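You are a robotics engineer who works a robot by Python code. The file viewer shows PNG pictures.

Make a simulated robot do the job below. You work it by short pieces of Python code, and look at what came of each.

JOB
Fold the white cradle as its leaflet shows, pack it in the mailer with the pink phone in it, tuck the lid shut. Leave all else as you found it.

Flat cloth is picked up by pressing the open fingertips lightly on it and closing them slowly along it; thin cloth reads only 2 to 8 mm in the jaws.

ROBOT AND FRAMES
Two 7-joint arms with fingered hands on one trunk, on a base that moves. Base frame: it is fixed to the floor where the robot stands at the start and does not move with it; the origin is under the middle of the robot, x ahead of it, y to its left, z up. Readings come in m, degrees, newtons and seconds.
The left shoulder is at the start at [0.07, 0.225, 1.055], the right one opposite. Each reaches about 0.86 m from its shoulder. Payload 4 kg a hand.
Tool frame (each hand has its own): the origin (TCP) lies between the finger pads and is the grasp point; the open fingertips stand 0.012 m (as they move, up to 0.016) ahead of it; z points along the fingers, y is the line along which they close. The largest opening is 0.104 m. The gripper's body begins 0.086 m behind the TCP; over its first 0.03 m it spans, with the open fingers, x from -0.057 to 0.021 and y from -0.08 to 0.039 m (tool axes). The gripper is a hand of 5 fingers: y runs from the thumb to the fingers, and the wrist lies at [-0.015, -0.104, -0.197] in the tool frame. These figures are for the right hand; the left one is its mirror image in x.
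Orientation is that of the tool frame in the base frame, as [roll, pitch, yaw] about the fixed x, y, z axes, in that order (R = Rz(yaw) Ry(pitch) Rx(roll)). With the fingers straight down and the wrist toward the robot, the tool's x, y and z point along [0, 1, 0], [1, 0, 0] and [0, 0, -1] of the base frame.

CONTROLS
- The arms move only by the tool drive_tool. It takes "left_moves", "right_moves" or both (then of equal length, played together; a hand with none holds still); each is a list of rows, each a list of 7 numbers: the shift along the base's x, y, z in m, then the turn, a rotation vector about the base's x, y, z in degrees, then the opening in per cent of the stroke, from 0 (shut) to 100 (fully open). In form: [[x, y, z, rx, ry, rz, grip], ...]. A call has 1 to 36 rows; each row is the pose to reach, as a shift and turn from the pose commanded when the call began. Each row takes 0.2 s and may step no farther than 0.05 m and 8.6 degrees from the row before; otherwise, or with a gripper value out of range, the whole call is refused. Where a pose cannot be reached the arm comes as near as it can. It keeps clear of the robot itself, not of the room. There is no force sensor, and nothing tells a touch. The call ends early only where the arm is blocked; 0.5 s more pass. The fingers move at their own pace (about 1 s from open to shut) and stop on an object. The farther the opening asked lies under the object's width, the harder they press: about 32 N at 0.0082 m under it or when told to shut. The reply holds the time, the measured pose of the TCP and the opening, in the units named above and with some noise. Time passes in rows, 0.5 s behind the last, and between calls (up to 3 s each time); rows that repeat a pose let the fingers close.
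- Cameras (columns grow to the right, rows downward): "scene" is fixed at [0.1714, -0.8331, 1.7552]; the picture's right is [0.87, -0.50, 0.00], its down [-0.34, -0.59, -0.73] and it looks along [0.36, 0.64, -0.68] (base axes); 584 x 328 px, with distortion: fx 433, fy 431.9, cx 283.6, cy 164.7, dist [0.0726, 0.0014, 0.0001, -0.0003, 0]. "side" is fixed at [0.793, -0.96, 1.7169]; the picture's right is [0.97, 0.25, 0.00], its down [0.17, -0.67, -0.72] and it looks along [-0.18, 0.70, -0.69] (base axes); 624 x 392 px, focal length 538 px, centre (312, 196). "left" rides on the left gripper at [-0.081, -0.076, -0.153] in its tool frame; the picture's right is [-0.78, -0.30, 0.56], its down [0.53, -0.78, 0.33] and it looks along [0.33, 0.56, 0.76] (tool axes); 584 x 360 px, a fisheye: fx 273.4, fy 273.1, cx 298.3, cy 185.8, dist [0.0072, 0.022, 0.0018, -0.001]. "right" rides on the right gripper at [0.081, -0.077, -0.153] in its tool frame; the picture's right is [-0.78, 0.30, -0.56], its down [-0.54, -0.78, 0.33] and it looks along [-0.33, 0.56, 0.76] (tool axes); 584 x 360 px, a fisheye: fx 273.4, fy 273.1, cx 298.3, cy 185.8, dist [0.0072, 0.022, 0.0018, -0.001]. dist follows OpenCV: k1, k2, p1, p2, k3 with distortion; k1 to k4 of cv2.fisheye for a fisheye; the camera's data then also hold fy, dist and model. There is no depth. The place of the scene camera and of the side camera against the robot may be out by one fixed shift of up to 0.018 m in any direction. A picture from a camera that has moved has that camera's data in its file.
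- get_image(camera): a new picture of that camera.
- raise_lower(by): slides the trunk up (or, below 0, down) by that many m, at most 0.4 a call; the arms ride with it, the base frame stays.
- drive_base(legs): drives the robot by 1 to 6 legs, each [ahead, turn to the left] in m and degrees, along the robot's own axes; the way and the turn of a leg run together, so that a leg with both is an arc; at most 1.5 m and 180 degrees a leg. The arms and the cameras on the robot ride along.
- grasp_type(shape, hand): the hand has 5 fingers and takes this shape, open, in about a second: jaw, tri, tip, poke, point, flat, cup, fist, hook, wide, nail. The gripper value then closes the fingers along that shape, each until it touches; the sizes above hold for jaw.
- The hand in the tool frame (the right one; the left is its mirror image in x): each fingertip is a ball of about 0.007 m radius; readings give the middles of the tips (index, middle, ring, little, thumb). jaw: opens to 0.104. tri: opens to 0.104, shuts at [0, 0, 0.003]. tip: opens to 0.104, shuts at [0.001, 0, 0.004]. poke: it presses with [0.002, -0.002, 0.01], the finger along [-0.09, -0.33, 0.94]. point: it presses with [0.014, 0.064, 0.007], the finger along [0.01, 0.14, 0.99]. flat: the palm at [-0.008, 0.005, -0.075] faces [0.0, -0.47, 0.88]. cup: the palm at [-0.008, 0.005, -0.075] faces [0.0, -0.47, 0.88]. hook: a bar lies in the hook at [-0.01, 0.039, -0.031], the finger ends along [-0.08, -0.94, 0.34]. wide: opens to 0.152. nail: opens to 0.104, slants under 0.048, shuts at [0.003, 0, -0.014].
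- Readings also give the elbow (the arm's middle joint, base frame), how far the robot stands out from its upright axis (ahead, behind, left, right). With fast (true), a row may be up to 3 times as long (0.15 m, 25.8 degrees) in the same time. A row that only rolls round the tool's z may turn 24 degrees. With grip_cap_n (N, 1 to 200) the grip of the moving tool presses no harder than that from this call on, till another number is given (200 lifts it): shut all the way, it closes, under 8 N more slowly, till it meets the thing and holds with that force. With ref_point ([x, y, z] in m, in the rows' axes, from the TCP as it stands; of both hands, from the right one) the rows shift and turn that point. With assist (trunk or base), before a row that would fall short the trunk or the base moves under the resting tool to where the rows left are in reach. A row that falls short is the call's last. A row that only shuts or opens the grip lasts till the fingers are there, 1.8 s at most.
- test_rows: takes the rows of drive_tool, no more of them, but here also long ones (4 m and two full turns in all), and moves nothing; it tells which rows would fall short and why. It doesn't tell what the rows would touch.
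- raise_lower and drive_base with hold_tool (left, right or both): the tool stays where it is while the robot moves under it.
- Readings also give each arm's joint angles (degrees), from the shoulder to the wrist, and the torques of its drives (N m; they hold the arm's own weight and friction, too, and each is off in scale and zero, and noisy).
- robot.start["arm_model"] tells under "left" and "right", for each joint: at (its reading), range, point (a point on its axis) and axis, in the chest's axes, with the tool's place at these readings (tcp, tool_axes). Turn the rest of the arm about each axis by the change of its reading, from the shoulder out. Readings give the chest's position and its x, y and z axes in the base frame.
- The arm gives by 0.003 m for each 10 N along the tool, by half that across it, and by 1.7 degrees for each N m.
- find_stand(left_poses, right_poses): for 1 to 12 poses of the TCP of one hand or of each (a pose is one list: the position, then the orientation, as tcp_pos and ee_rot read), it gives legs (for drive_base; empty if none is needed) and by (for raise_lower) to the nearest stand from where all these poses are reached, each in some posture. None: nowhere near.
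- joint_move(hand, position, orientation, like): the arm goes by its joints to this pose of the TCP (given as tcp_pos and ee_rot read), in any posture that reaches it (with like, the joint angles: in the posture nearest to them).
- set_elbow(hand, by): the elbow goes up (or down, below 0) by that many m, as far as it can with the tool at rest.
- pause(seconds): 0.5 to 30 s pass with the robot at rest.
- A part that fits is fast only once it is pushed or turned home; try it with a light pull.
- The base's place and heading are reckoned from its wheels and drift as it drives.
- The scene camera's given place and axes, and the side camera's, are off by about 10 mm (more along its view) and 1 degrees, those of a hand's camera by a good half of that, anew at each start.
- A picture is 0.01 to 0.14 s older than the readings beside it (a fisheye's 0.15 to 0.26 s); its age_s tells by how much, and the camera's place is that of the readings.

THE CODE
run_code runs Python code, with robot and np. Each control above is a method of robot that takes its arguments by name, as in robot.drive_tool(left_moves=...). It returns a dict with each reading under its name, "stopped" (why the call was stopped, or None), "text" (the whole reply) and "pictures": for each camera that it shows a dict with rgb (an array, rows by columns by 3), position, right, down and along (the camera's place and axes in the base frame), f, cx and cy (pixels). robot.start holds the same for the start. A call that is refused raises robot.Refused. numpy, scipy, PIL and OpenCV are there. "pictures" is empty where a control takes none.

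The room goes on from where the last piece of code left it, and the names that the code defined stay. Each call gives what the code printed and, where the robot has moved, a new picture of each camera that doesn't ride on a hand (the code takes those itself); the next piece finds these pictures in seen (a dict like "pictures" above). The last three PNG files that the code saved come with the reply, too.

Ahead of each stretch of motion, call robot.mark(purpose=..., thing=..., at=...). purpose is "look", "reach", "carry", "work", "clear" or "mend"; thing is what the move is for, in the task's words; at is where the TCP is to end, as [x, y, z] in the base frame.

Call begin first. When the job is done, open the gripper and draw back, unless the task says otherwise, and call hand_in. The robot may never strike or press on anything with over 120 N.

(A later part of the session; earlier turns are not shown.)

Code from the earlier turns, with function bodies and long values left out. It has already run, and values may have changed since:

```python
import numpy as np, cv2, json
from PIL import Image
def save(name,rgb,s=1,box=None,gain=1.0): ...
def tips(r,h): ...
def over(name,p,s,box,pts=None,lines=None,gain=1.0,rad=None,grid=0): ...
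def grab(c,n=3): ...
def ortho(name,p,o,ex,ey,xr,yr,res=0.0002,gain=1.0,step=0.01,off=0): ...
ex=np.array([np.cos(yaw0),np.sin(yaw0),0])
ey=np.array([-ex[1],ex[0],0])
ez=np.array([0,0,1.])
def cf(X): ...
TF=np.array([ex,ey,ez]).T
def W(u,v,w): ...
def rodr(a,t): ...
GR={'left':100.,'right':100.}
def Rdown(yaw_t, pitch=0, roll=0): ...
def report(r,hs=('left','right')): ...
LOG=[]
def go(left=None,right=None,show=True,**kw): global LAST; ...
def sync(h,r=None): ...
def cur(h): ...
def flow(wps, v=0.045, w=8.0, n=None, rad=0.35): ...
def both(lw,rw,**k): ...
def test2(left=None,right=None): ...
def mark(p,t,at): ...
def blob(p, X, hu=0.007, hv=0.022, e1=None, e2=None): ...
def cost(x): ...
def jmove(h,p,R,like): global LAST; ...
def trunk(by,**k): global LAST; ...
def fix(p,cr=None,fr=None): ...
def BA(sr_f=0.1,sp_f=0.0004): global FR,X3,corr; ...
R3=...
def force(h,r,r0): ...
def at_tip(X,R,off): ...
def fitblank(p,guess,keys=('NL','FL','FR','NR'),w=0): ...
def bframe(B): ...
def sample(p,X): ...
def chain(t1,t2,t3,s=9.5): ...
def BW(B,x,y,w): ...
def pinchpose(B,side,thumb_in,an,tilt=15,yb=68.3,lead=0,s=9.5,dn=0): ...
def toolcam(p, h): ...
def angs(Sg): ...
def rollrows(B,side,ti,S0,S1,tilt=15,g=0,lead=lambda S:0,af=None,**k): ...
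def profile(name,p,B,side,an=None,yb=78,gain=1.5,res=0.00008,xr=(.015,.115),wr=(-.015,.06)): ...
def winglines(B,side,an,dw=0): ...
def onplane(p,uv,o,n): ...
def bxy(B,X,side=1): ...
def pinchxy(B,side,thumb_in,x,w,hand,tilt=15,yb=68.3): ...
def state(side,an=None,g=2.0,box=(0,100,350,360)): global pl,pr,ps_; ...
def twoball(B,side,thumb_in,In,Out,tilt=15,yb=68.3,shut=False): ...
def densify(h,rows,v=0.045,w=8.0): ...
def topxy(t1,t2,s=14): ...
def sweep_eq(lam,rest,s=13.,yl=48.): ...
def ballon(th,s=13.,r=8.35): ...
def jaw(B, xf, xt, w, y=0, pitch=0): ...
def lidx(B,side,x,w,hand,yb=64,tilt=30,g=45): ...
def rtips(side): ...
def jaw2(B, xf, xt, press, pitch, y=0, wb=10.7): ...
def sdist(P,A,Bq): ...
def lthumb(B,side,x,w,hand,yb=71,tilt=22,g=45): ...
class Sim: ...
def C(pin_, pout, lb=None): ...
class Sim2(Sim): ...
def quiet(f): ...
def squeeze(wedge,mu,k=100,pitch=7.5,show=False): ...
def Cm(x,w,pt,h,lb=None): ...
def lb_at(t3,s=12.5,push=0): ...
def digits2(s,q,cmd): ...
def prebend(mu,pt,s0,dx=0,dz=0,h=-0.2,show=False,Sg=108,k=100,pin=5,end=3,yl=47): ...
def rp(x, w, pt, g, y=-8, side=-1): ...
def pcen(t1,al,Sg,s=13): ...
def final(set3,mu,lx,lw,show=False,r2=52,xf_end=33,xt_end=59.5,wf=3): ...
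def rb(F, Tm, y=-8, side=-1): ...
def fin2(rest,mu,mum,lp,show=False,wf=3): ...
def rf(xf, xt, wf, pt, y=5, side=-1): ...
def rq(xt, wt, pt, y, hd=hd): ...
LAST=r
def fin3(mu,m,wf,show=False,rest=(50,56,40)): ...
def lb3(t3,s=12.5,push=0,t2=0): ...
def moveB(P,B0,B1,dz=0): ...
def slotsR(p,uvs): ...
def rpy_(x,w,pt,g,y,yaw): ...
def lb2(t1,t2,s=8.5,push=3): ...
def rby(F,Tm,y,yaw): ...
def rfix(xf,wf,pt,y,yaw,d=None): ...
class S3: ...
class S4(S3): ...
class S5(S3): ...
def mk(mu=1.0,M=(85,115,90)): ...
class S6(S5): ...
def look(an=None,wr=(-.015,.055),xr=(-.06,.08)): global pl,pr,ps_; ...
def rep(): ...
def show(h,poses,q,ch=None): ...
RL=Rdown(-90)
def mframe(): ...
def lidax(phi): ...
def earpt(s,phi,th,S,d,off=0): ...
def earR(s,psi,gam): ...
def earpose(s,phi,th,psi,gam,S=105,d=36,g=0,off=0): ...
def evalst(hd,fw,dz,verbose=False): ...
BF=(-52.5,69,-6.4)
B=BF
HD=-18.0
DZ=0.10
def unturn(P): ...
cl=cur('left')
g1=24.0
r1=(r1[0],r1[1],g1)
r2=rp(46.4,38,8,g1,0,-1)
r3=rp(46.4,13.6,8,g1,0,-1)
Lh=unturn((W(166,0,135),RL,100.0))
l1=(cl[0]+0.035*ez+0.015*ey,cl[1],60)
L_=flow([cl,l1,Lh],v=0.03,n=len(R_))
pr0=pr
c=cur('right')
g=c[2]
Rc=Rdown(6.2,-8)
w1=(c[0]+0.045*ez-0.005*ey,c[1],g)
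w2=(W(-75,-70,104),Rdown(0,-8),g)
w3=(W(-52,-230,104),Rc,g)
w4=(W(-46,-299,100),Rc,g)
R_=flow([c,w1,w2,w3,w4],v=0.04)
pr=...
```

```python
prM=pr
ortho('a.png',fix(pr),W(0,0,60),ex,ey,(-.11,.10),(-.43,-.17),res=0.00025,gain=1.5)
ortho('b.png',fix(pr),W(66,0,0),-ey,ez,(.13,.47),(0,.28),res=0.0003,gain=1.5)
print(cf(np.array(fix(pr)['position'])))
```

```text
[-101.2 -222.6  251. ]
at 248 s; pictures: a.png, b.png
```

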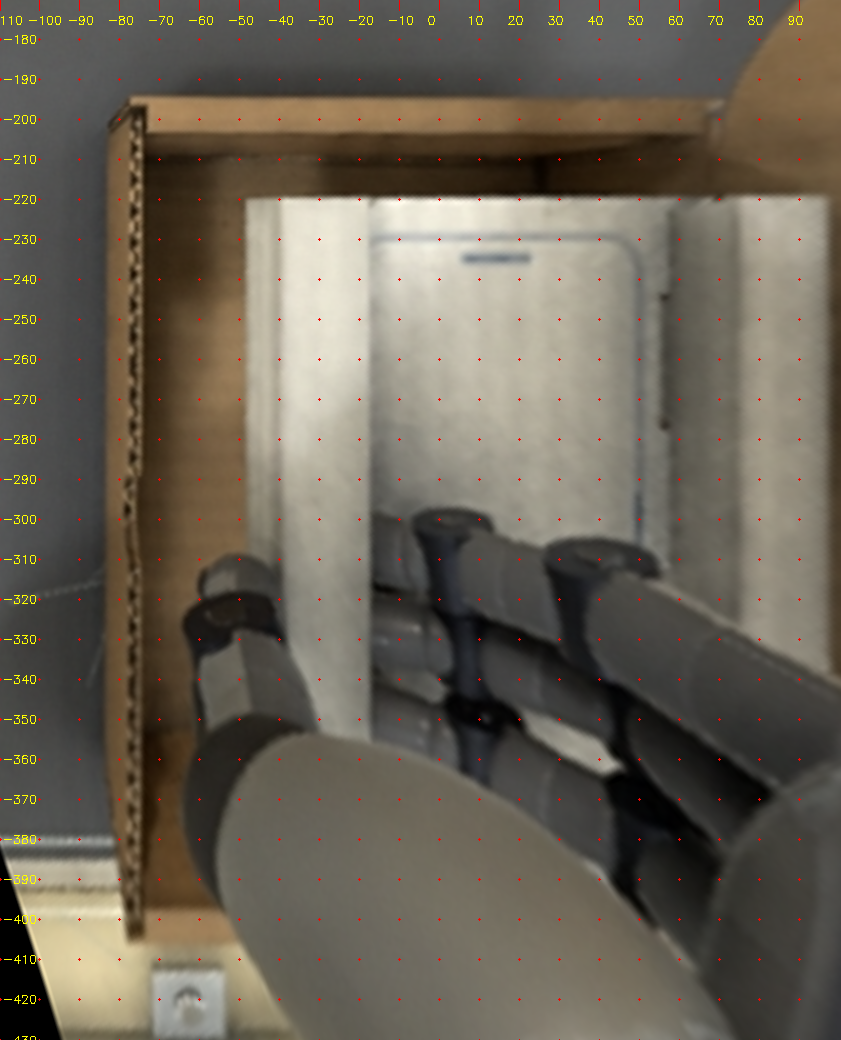

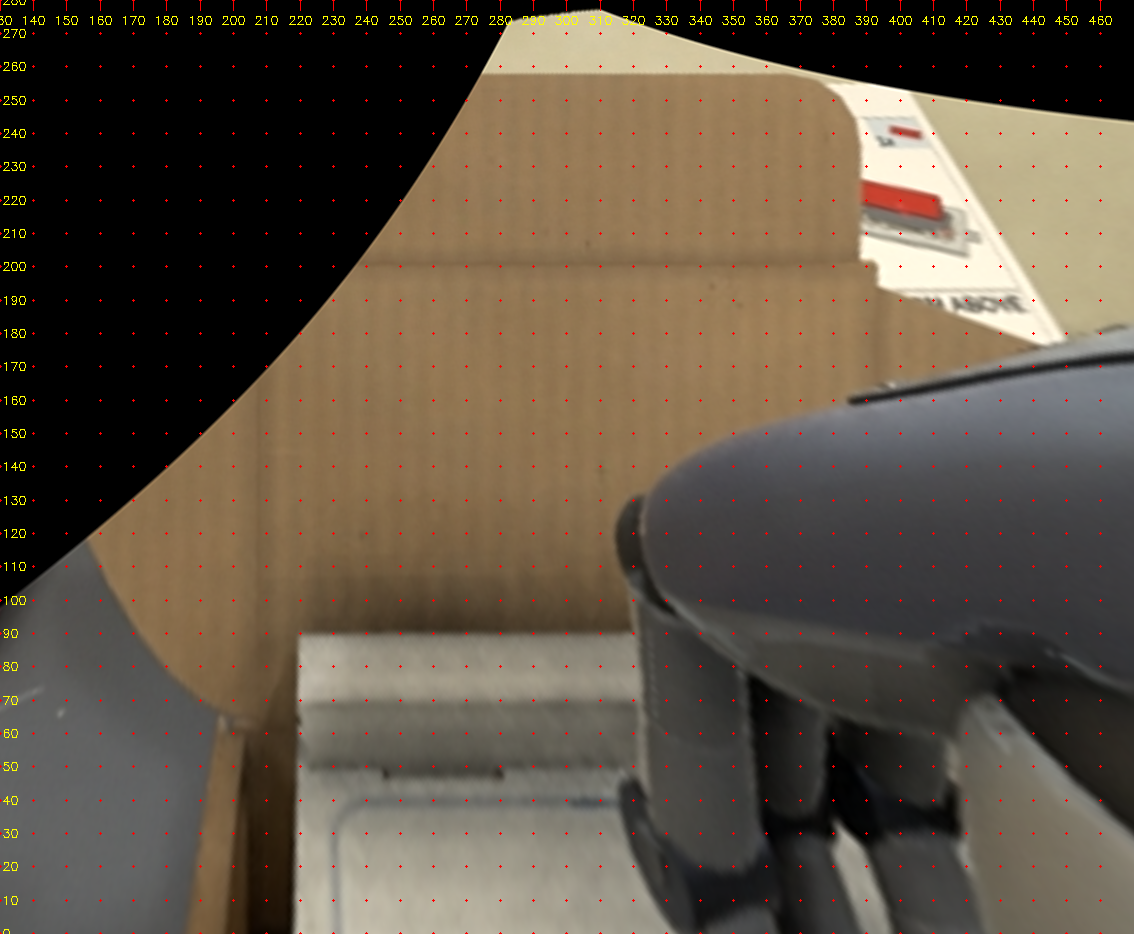

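```python
c=cur('right'); g=c[2]
w1=(W(-41.5,-300.5,72),Rdown(6.2,-10.5),g); w2=(W(-39.5,-300.5,30),Rdown(6.2,-11),g); w3=(W(-39.5,-300.5,18.8),Rdown(6.2,-10.5),g)
R_=flow([c,w1,w2],v=0.022)+[w3]
if test2(None,R_):
    go(right=R_)
    print(force('right',LAST,R3))
    pr=grab('right',3); ps_=grab('side',3); psc=grab('scene',3)
    over('a.png',fix(pr),2.2,None,None,gain=1.3); save('c.png',ps_['rgb'],6,(230,130,400,300))
    ortho('b.png',fix(pr),W(0,0,3),ex,ey,(-.09,.10),(-.33,-.17),res=0.0002,gain=1.5)
```

```text
6 rows: every row is in reach
NOTE ["right joints allow a turn about the tool's z of: [140.0, -120.0]"]
t 251.3 stopped None chest z 0.9537
right T [ -41.5 -299.    18.4] err [-2.   1.5 -0.4] rot err 0.3 gap 0.0134 q [98.3, 50.7, -86.6, 102.8, 80.5, -78.3, 40.7] tq [14.71, -0.08, 7.84, 0.79, -0.5, 0.36, -0.06]
    tips [[-29.3, -292.5, 12.3], [-28.9, -308.4, 13.4], [-28.5, -324.4, 15.8], [-23.9, -339.0, 28.4], [-56.7, -301.5, 17.7]]
[ 0.2  1.5 -2.5]
at 255 s; pictures: scene, side, a.png, c.png, b.png
```

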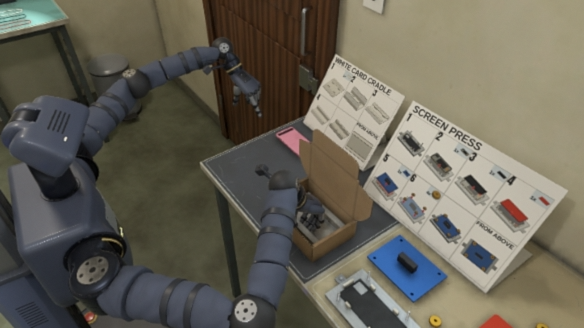

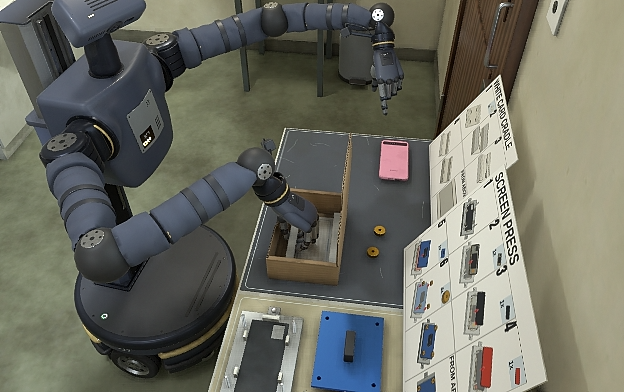

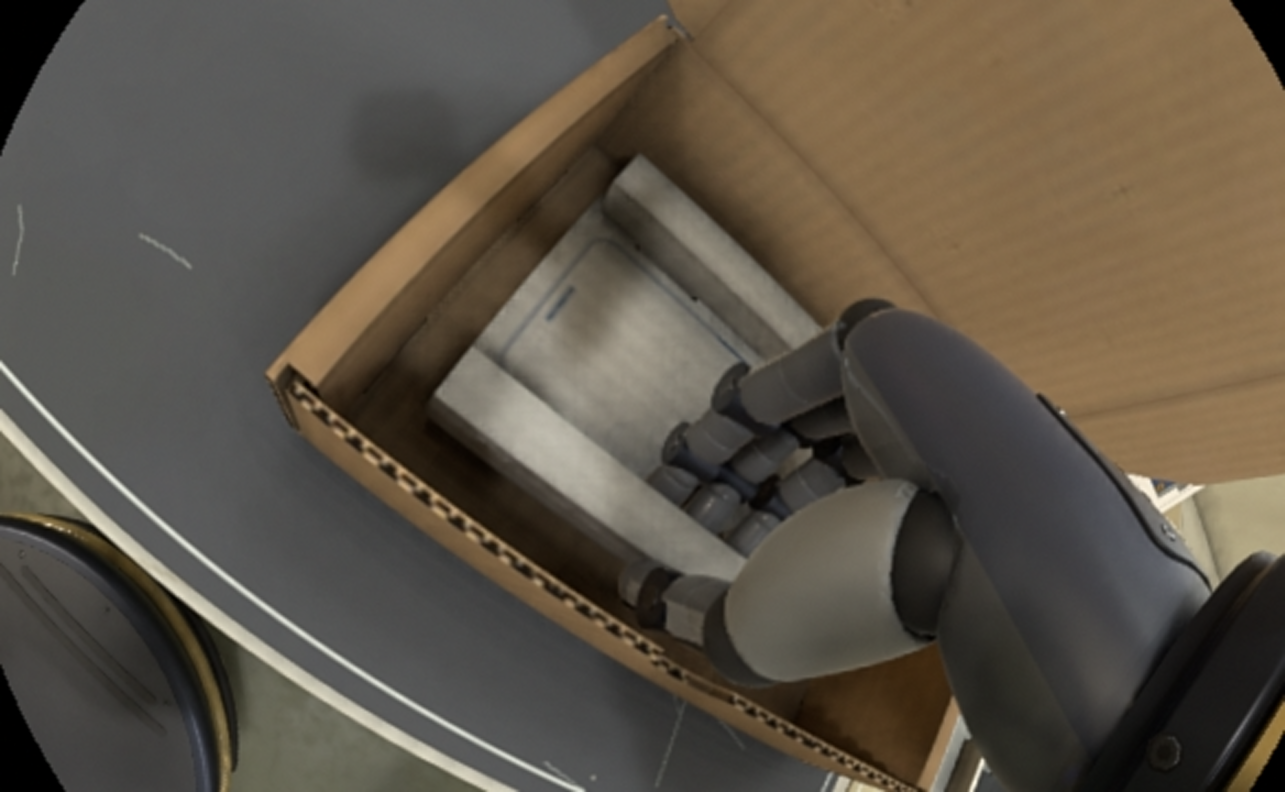

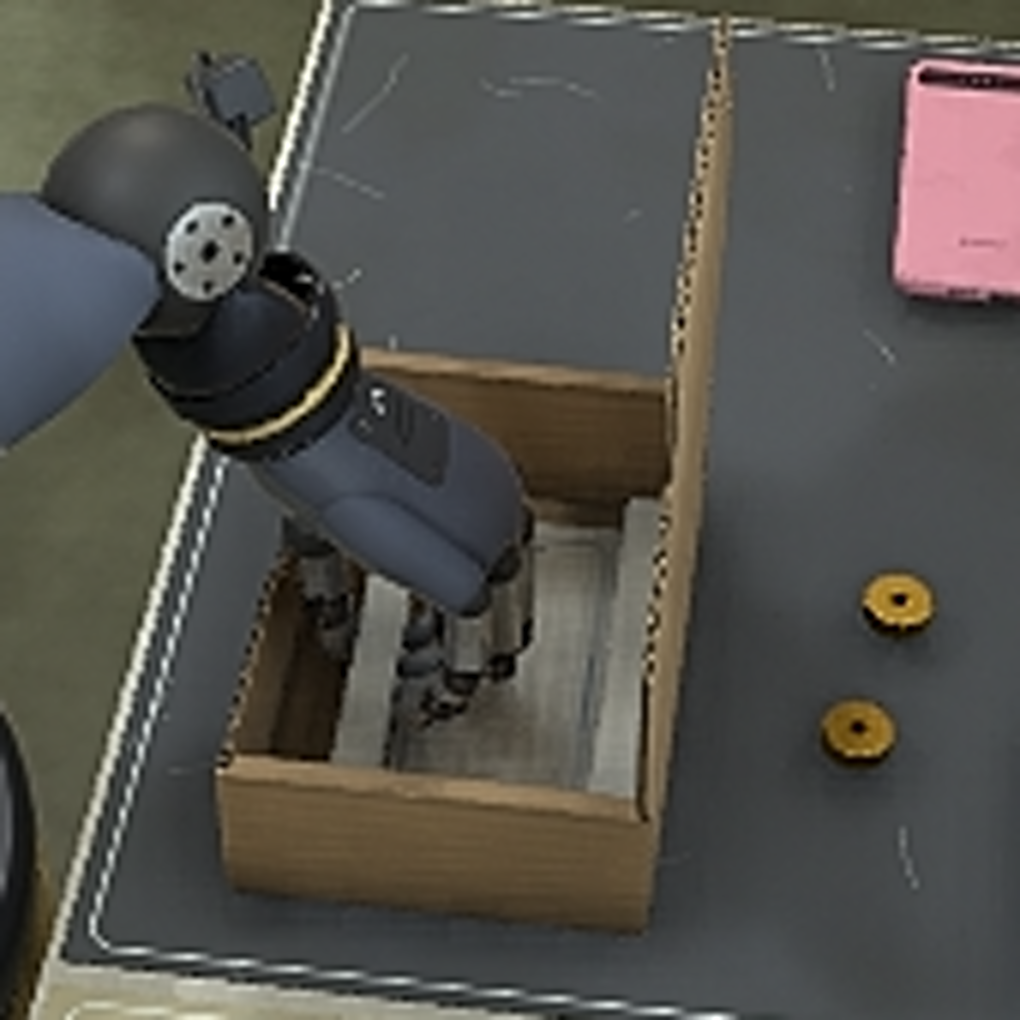

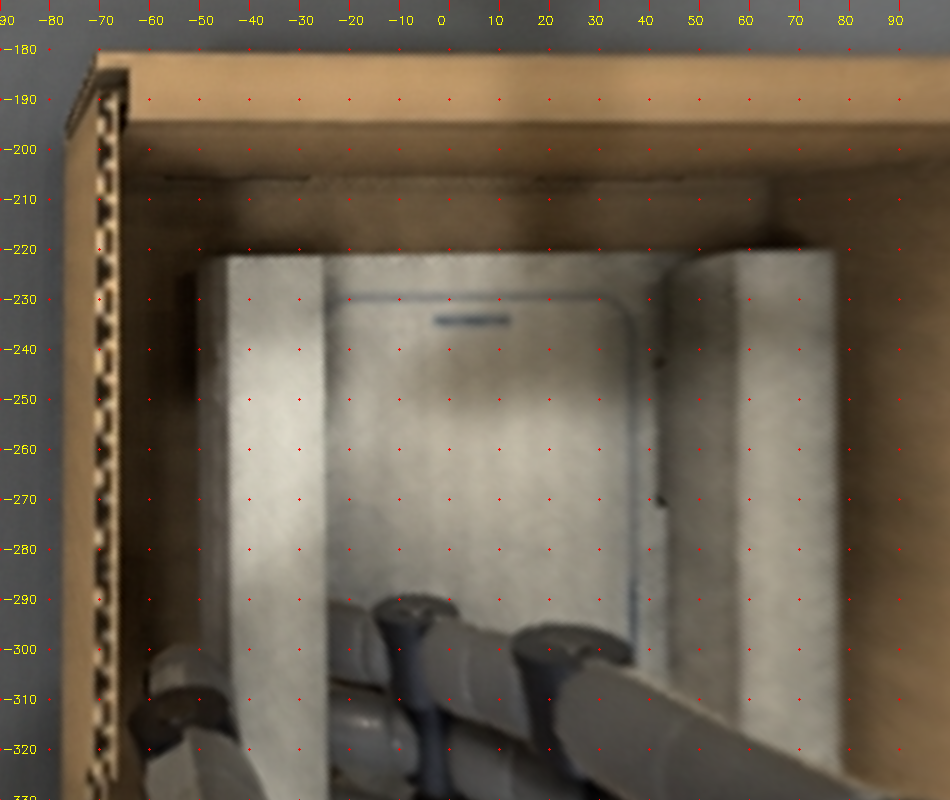

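```python
p1=(W(-37.5,-300.5,20.3),Rdown(6.2,-13),23.0)
mark('clear','white cradle',W(-37.5,-300.5,120))
go(right=[p1])
pr=grab('right',2)
ortho('b.png',fix(pr),W(0,0,3),ex,ey,(-.09,.10),(-.33,-.17),res=0.0002,gain=1.5)
print(force('right',LAST,R3), [list(map(float,cf(t))) for t in tips(LAST,'right')])
```

```text
NOTE ["right joints allow a turn about the tool's z of: [130.0, -110.0]"]
t 256.1 stopped None chest z 0.9537
right T [ -38.8 -298.1   20.4] err [-1.3  2.4  0.1] rot err 0.2 gap 0.0177 q [98.6, 49.1, -86.6, 100.3, 82.1, -80.1, 39.5] tq [16.05, -0.09, 7.77, 0.38, -0.49, 0.33, -0.1]
    tips [[-24.4, -290.6, 12.1], [-22.1, -307.4, 13.1], [-21.3, -323.0, 17.1], [-17.3, -337.8, 29.5], [-57.8, -299.8, 20.6]]
[-0.2  1.1 -1.3] [[-24.4, -290.6, 12.1], [-22.1, -307.4, 13.1], [-21.3, -323.0, 17.1], [-17.3, -337.8, 29.5], [-57.8, -299.8, 20.6]]
at 257 s; pictures: scene, side, b.png
```

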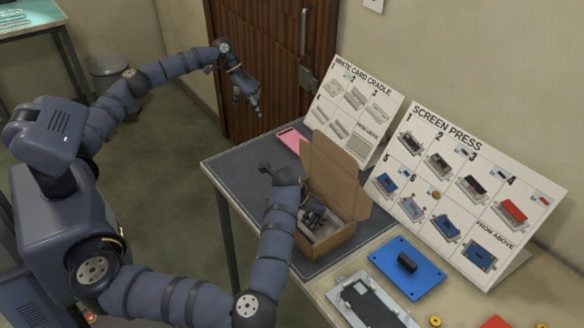

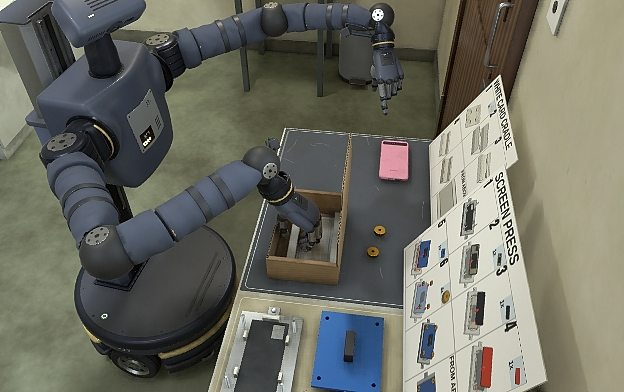

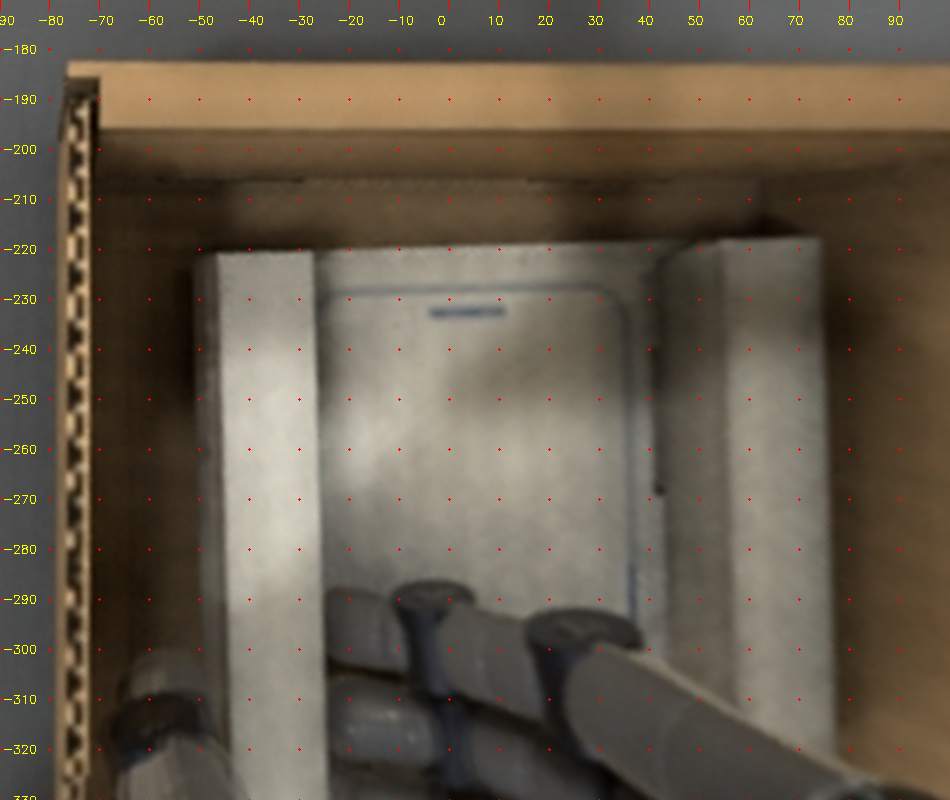

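```python
trunk(0.10)
pr=grab('right',3); prC=pr
over('a.png',fix(pr),2.0,None,None,gain=1.3)
mark('reach','pink phone',W(166,0,135))
r=robot.drive_base(legs=[[0,HD]]); LAST=r; LOG.append(r); print(r['stopped'], r['robot x, y, heading'])
r=robot.grasp_type(shape='wide',hand='left'); LAST=r; LOG.append(r)
sync('left'); sync('right'); GR['left']=100.0; report(r); print(r['left_fingertips'],r['chest position'],r['chest axes'])
pl=grab('left',4); over('b.png',fix(pl),2.2,None,list(tips(LAST,'left')),gain=1.2)
```

```text
t 260.9 stopped None chest z 1.0564
left T [120.6 224.7 134.1] err [ 0.8 -0.7 -0.9] rot err 0.3 gap 0.0965 q [97.7, 43.6, -88.7, 48.1, -58.1, 80.4, 118.4] tq [17.11, -0.52, 5.7, -0.13, 0.82, -0.14, 0.05]
    tips [[138.5, 170.0, 131.6], [127.6, 230.9, 181.6], [142.0, 239.0, 189.5], [152.7, 243.3, 195.3], [102.5, 280.6, 132.4]]
right T [ -38.  -300.   118.5] err [-0.5  0.5 -1.8] rot err 0.2 gap 0.026 q [98.2, 49.2, -86.4, 100.4, 81.8, -80.0, 39.4] tq [15.91, -0.29, 7.96, 0.04, -0.3, 0.28, -0.1]
    tips [[-21.2, -292.2, 110.2], [-20.0, -310.3, 111.1], [-17.0, -324.9, 114.0], [-9.7, -339.7, 125.2], [-58.2, -301.4, 119.5]]
None [-0.0008, -0.0006, -18.5]
t 265.4 stopped None chest z 1.0564
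left T [166.9  -6.1 134.9] err [0. 0. 0.] rot err 0.0 gap 0.1505 q [97.7, 43.6, -88.7, 48.2, -58.1, 80.4, 118.5] tq [16.83, -0.15, 6.01, 0.22, 0.99, -0.36, -0.03]
    tips [[160.0, -88.6, 148.3], [177.0, -84.4, 146.0], [194.3, -82.1, 146.7], [211.7, -77.9, 165.5], [169.2, 77.3, 149.3]]
right T [-150.2 -453.9  120.1] err [0. 0. 0.] rot err 0.0 gap 0.026 q [98.2, 49.1, -86.3, 100.2, 81.9, -80.1, 39.4] tq [15.34, -0.47, 7.82, 0.62, -0.42, 0.41, -0.05]
    tips [[-131.8, -451.8, 111.9], [-136.4, -469.3, 112.7], [-138.2, -484.1, 115.6], [-136.0, -500.5, 126.8], [-169.8, -448.8, 121.0]]
[[-0.0061, 0.0826, -0.0135], [0.0109, 0.0782, -0.0112], [0.0282, 0.0757, -0.0119], [0.0456, 0.0713, -0.0306], [0.0015, -0.0834, -0.0142]] [0.0006, -0.0008, 1.0564] [[0.9485, -0.3167, -0.0002], [0.3167, 0.9485, 0.0], [0.0002, -0.0001, 1.0]]
at 265 s; pictures: scene, side, a.png, b.png
```

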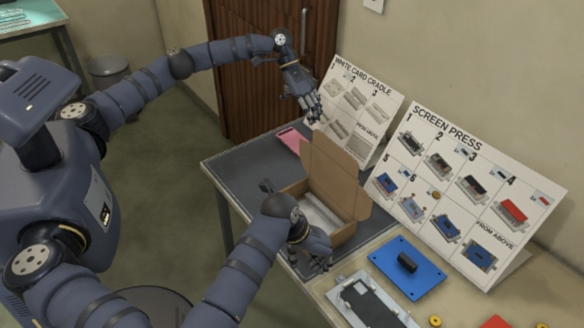

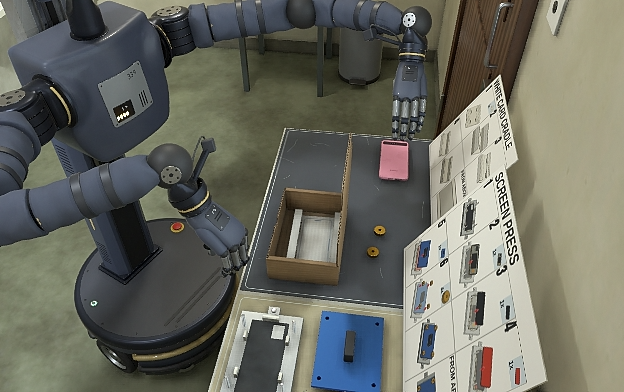

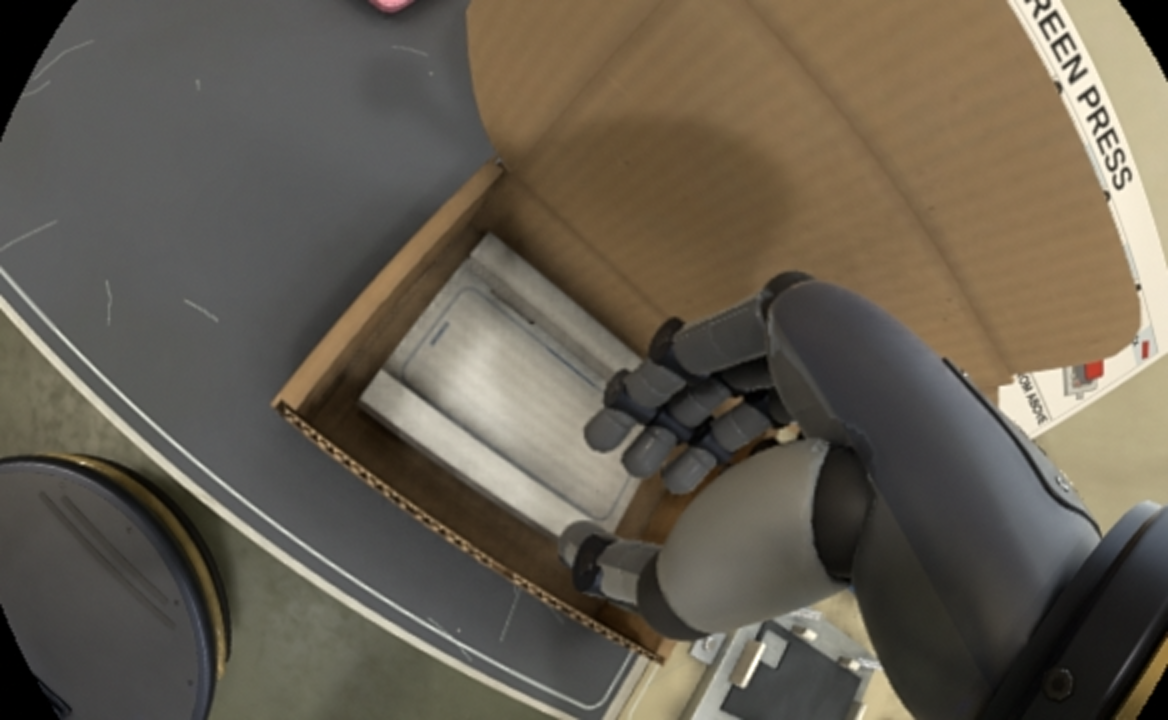

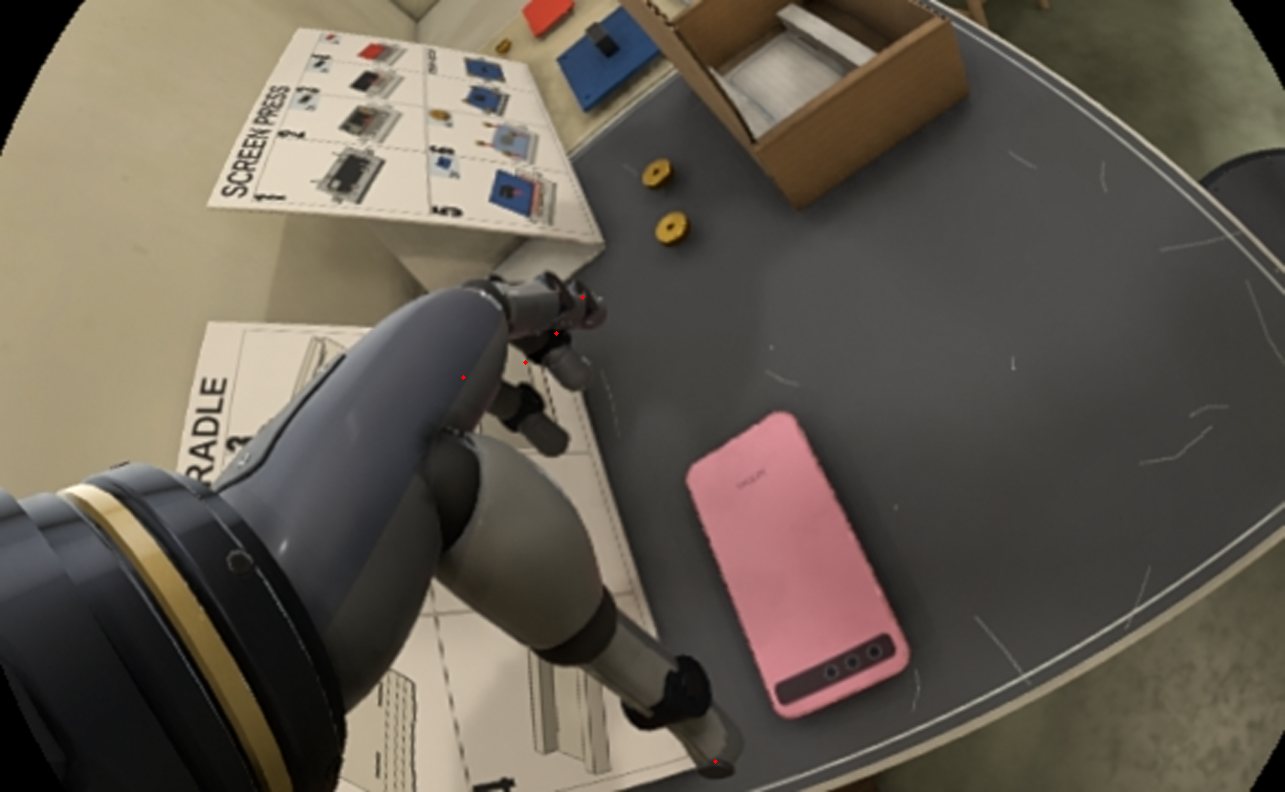

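```python
pl=grab('left',4); plH=pl; pr=grab('right',4); ps_=grab('side',4)
over('b.png',fix(pl),2.2,None,list(tips(LAST,'left')),gain=1.2)
ortho('a.png',fix(pl),W(0,0,13),ex,ey,(.11,.23),(-.10,.10),res=0.0002,gain=1.3)
over('c.png',fix(pr),2.2,None,None,gain=1.2)
print(cf(np.array(fix(pl)['position'])))
```

```text
[ 87.1  77.6 292.4]
at 265 s; pictures: b.png, a.png, c.png
```

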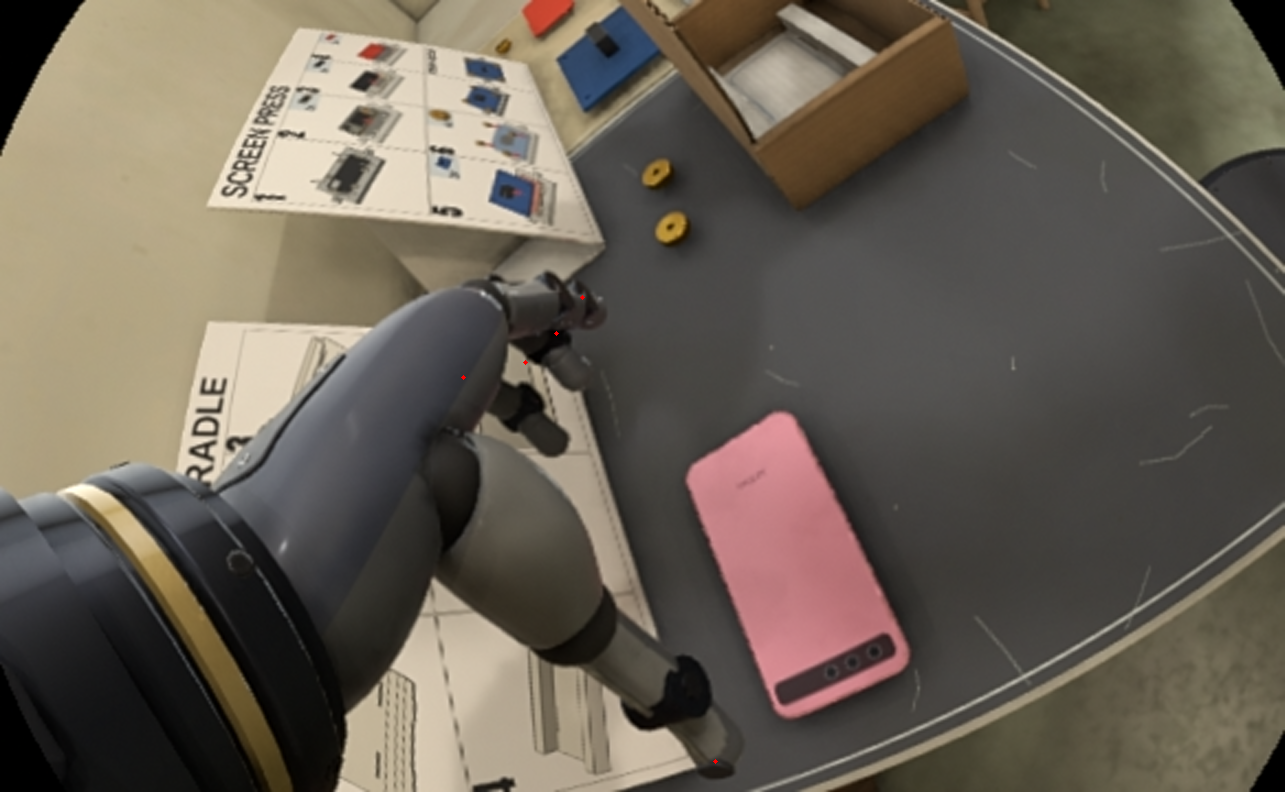

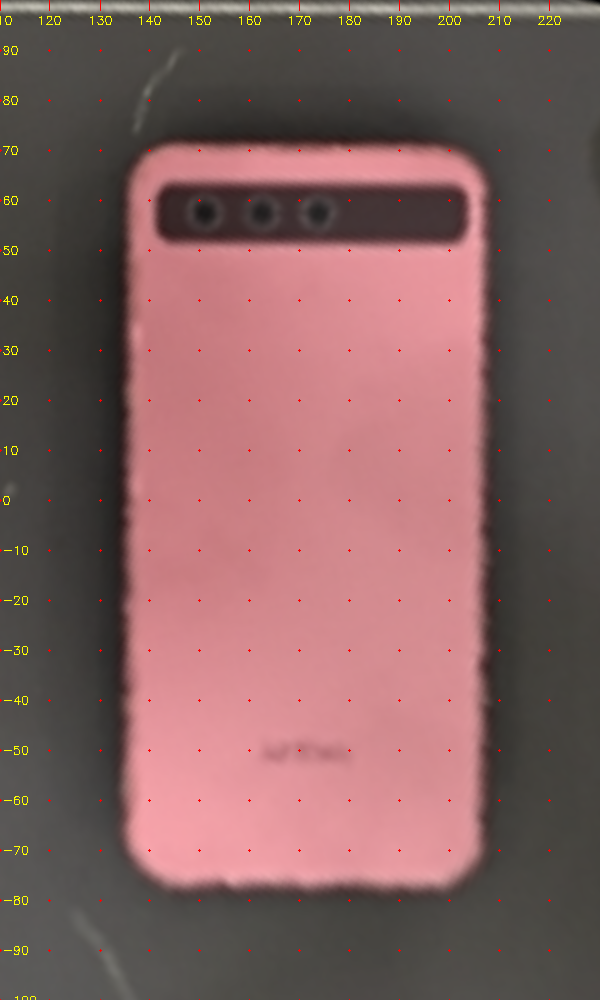

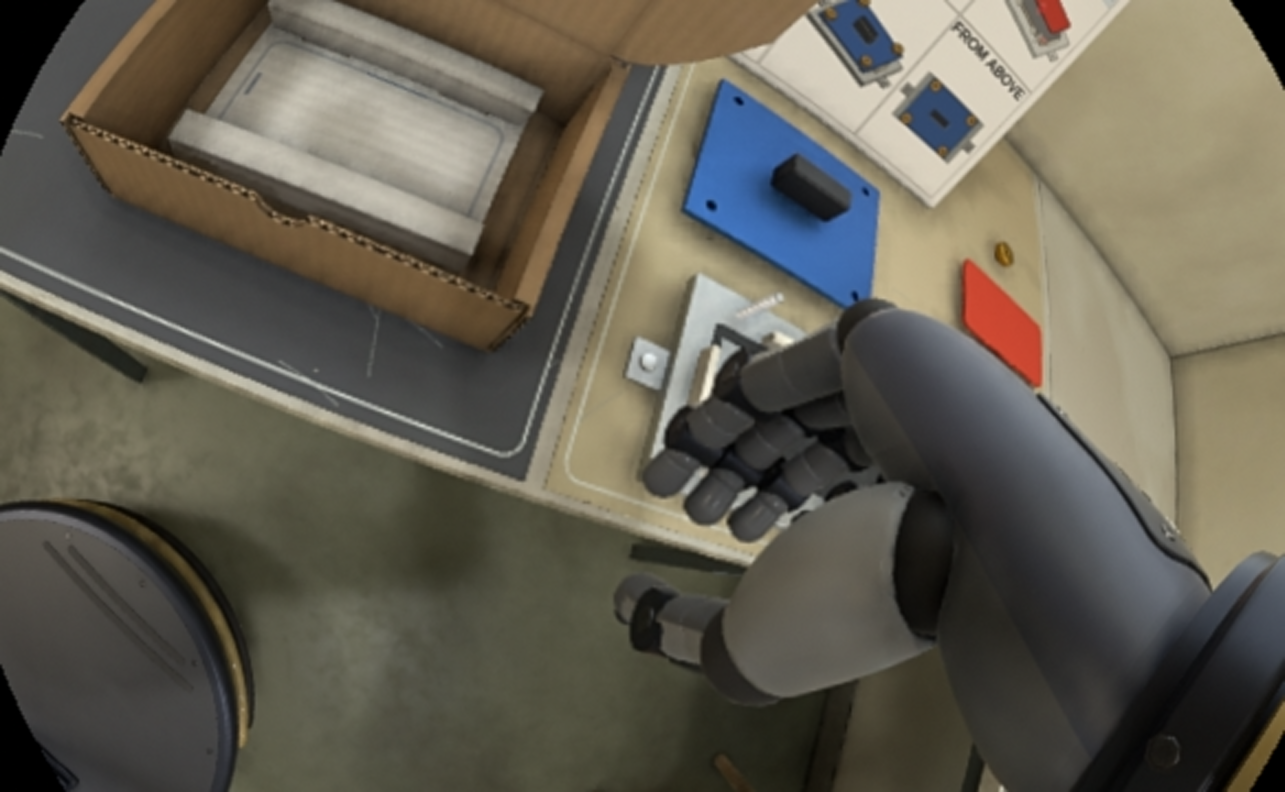

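```python
for w_,nm in ((-3,'a.png'),(12,'b.png')):
    A=[ortho(None,fix(p),W(0,0,w_),ex,ey,(.08,.23),(-.12,.11),res=0.0003,gain=g_) for p,g_ in ((pr0,1.6),(plH,1.6),(ps_,1.0))]
    Image.fromarray(np.hstack(A)).save(nm)
print(cf(np.array(fix(pr0)['position'])))
over('c.png',fix(prC),9,(150,0,240,40),None,gain=1.3)
```

```text
[-133.8  161.2  166.7]
at 265 s; pictures: a.png, b.png, c.png
```

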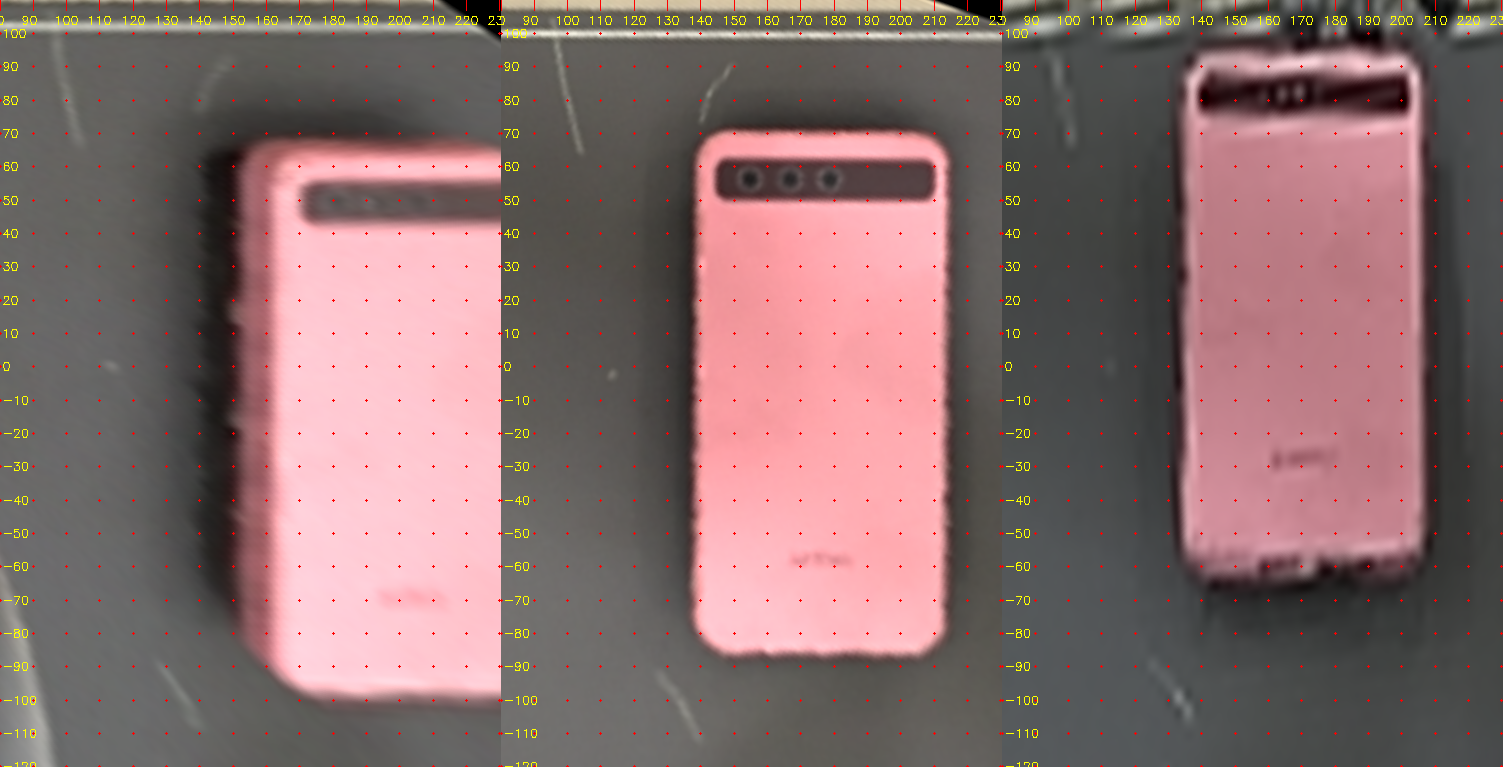

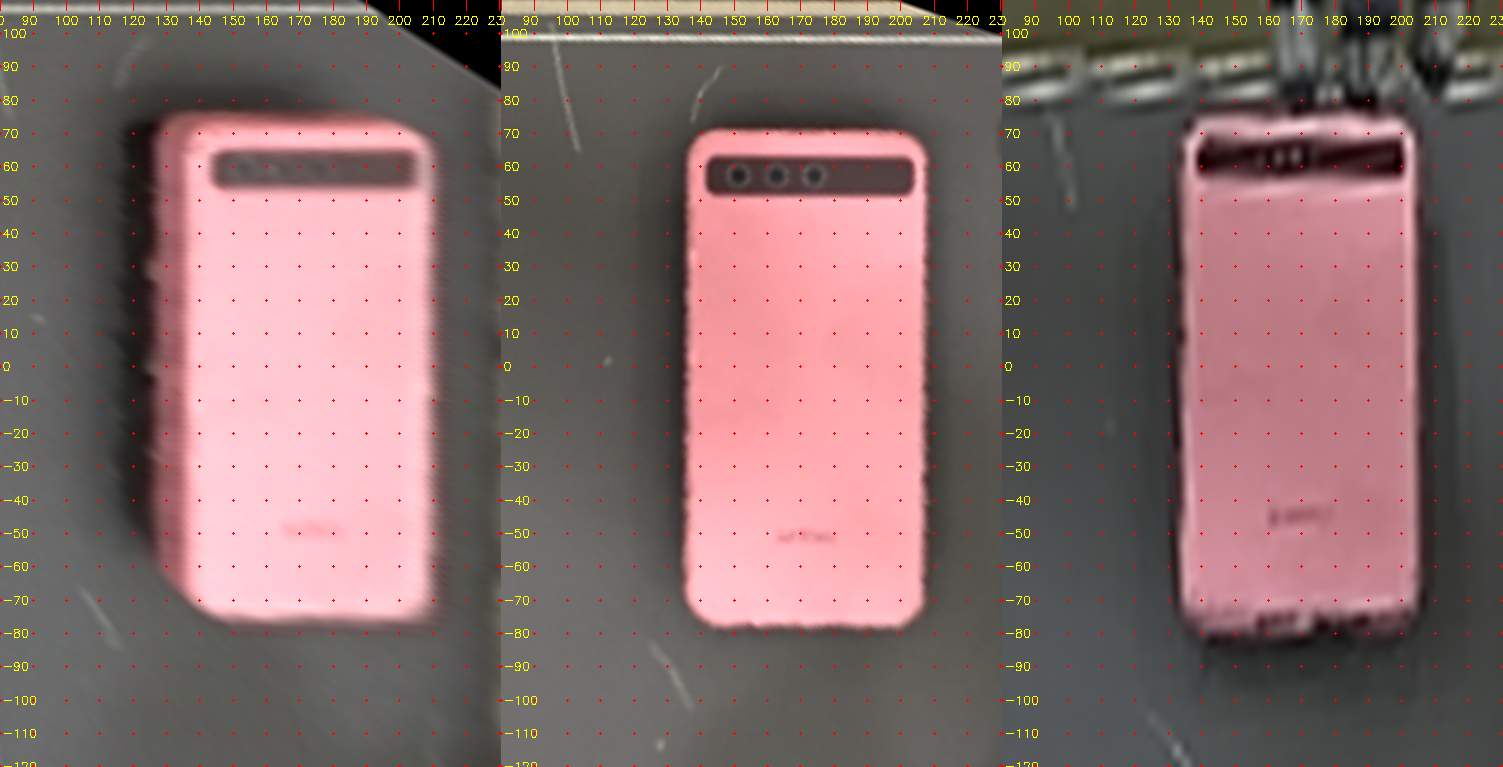

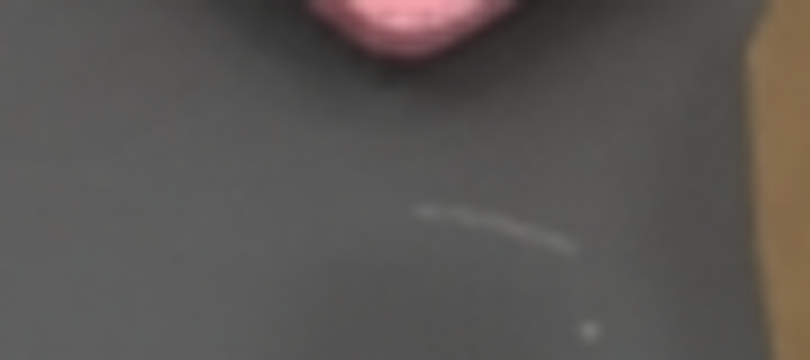

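```python
Rp=Rdown(-90.35,0,0); 
for rl in (4,-4):
    Rt=Rdown(-90.35,0,rl); print(rl,TF.T@Rt[:,2])
Rp=Rdown(-90.35,0,4) if (TF.T@Rdown(-90.35,0,4)[:,2])[0]>0 else Rdown(-90.35,0,-4)
def phpose(u,v,w,g=100.0,R=None):
    R=Rp if R is None else R
    return (W(u,v,w)-R@np.array([0.002,-0.0004,-0.0135]),R,g)
p1=phpose(171.8,-3.1,25)
L_=flow([cur('left'),p1],v=0.04)
mark('reach','pink phone',phpose(171.8,-3.1,7)[0])
if test2(L_,None):
    go(left=L_,grip_cap_n=15); print(LAST['left_fingertips'])
    pl=grab('left',4); ps_=grab('side',4)
    over('b.png',fix(pl),2.2,None,list(tips(LAST,'left')),gain=1.2,rad=0.007)
    ortho('a.png',fix(pl),W(0,0,13),ex,ey,(.11,.23),(-.11,.10),res=0.0002,gain=1.3)
    save('c.png',ps_['rgb'],9,(360,100,440,200))
```

```text
4 [ 0.0698 -0.0004 -0.9976]
-4 [-0.0698  0.0004 -0.9976]
5 rows: every row is in reach
NOTE ["left joints allow a turn about the tool's z of: [30.0, -30.0]"]
t 266.9 stopped None chest z 1.0564
left T [170.1  -4.9  10.7] err [-0.7 -1.4 -0.7] rot err 0.3 gap 0.1512 q [84.8, 47.1, -88.5, 54.6, -59.3, 65.3, 112.1] tq [16.09, 1.64, 6.5, 0.04, 0.94, -0.32, -0.02]
    tips [[162.4, -87.4, 24.1], [179.9, -87.6, 24.9], [195.3, -88.1, 29.9], [211.4, -81.8, 50.4], [168.7, 78.4, 24.8]]
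[[-0.0061, 0.0826, -0.0135], [0.0114, 0.0827, -0.0132], [0.0271, 0.0831, -0.0171], [0.0445, 0.0767, -0.0366], [-0.0011, -0.0832, -0.0145]]
at 267 s; pictures: scene, side, b.png, a.png, c.png
```

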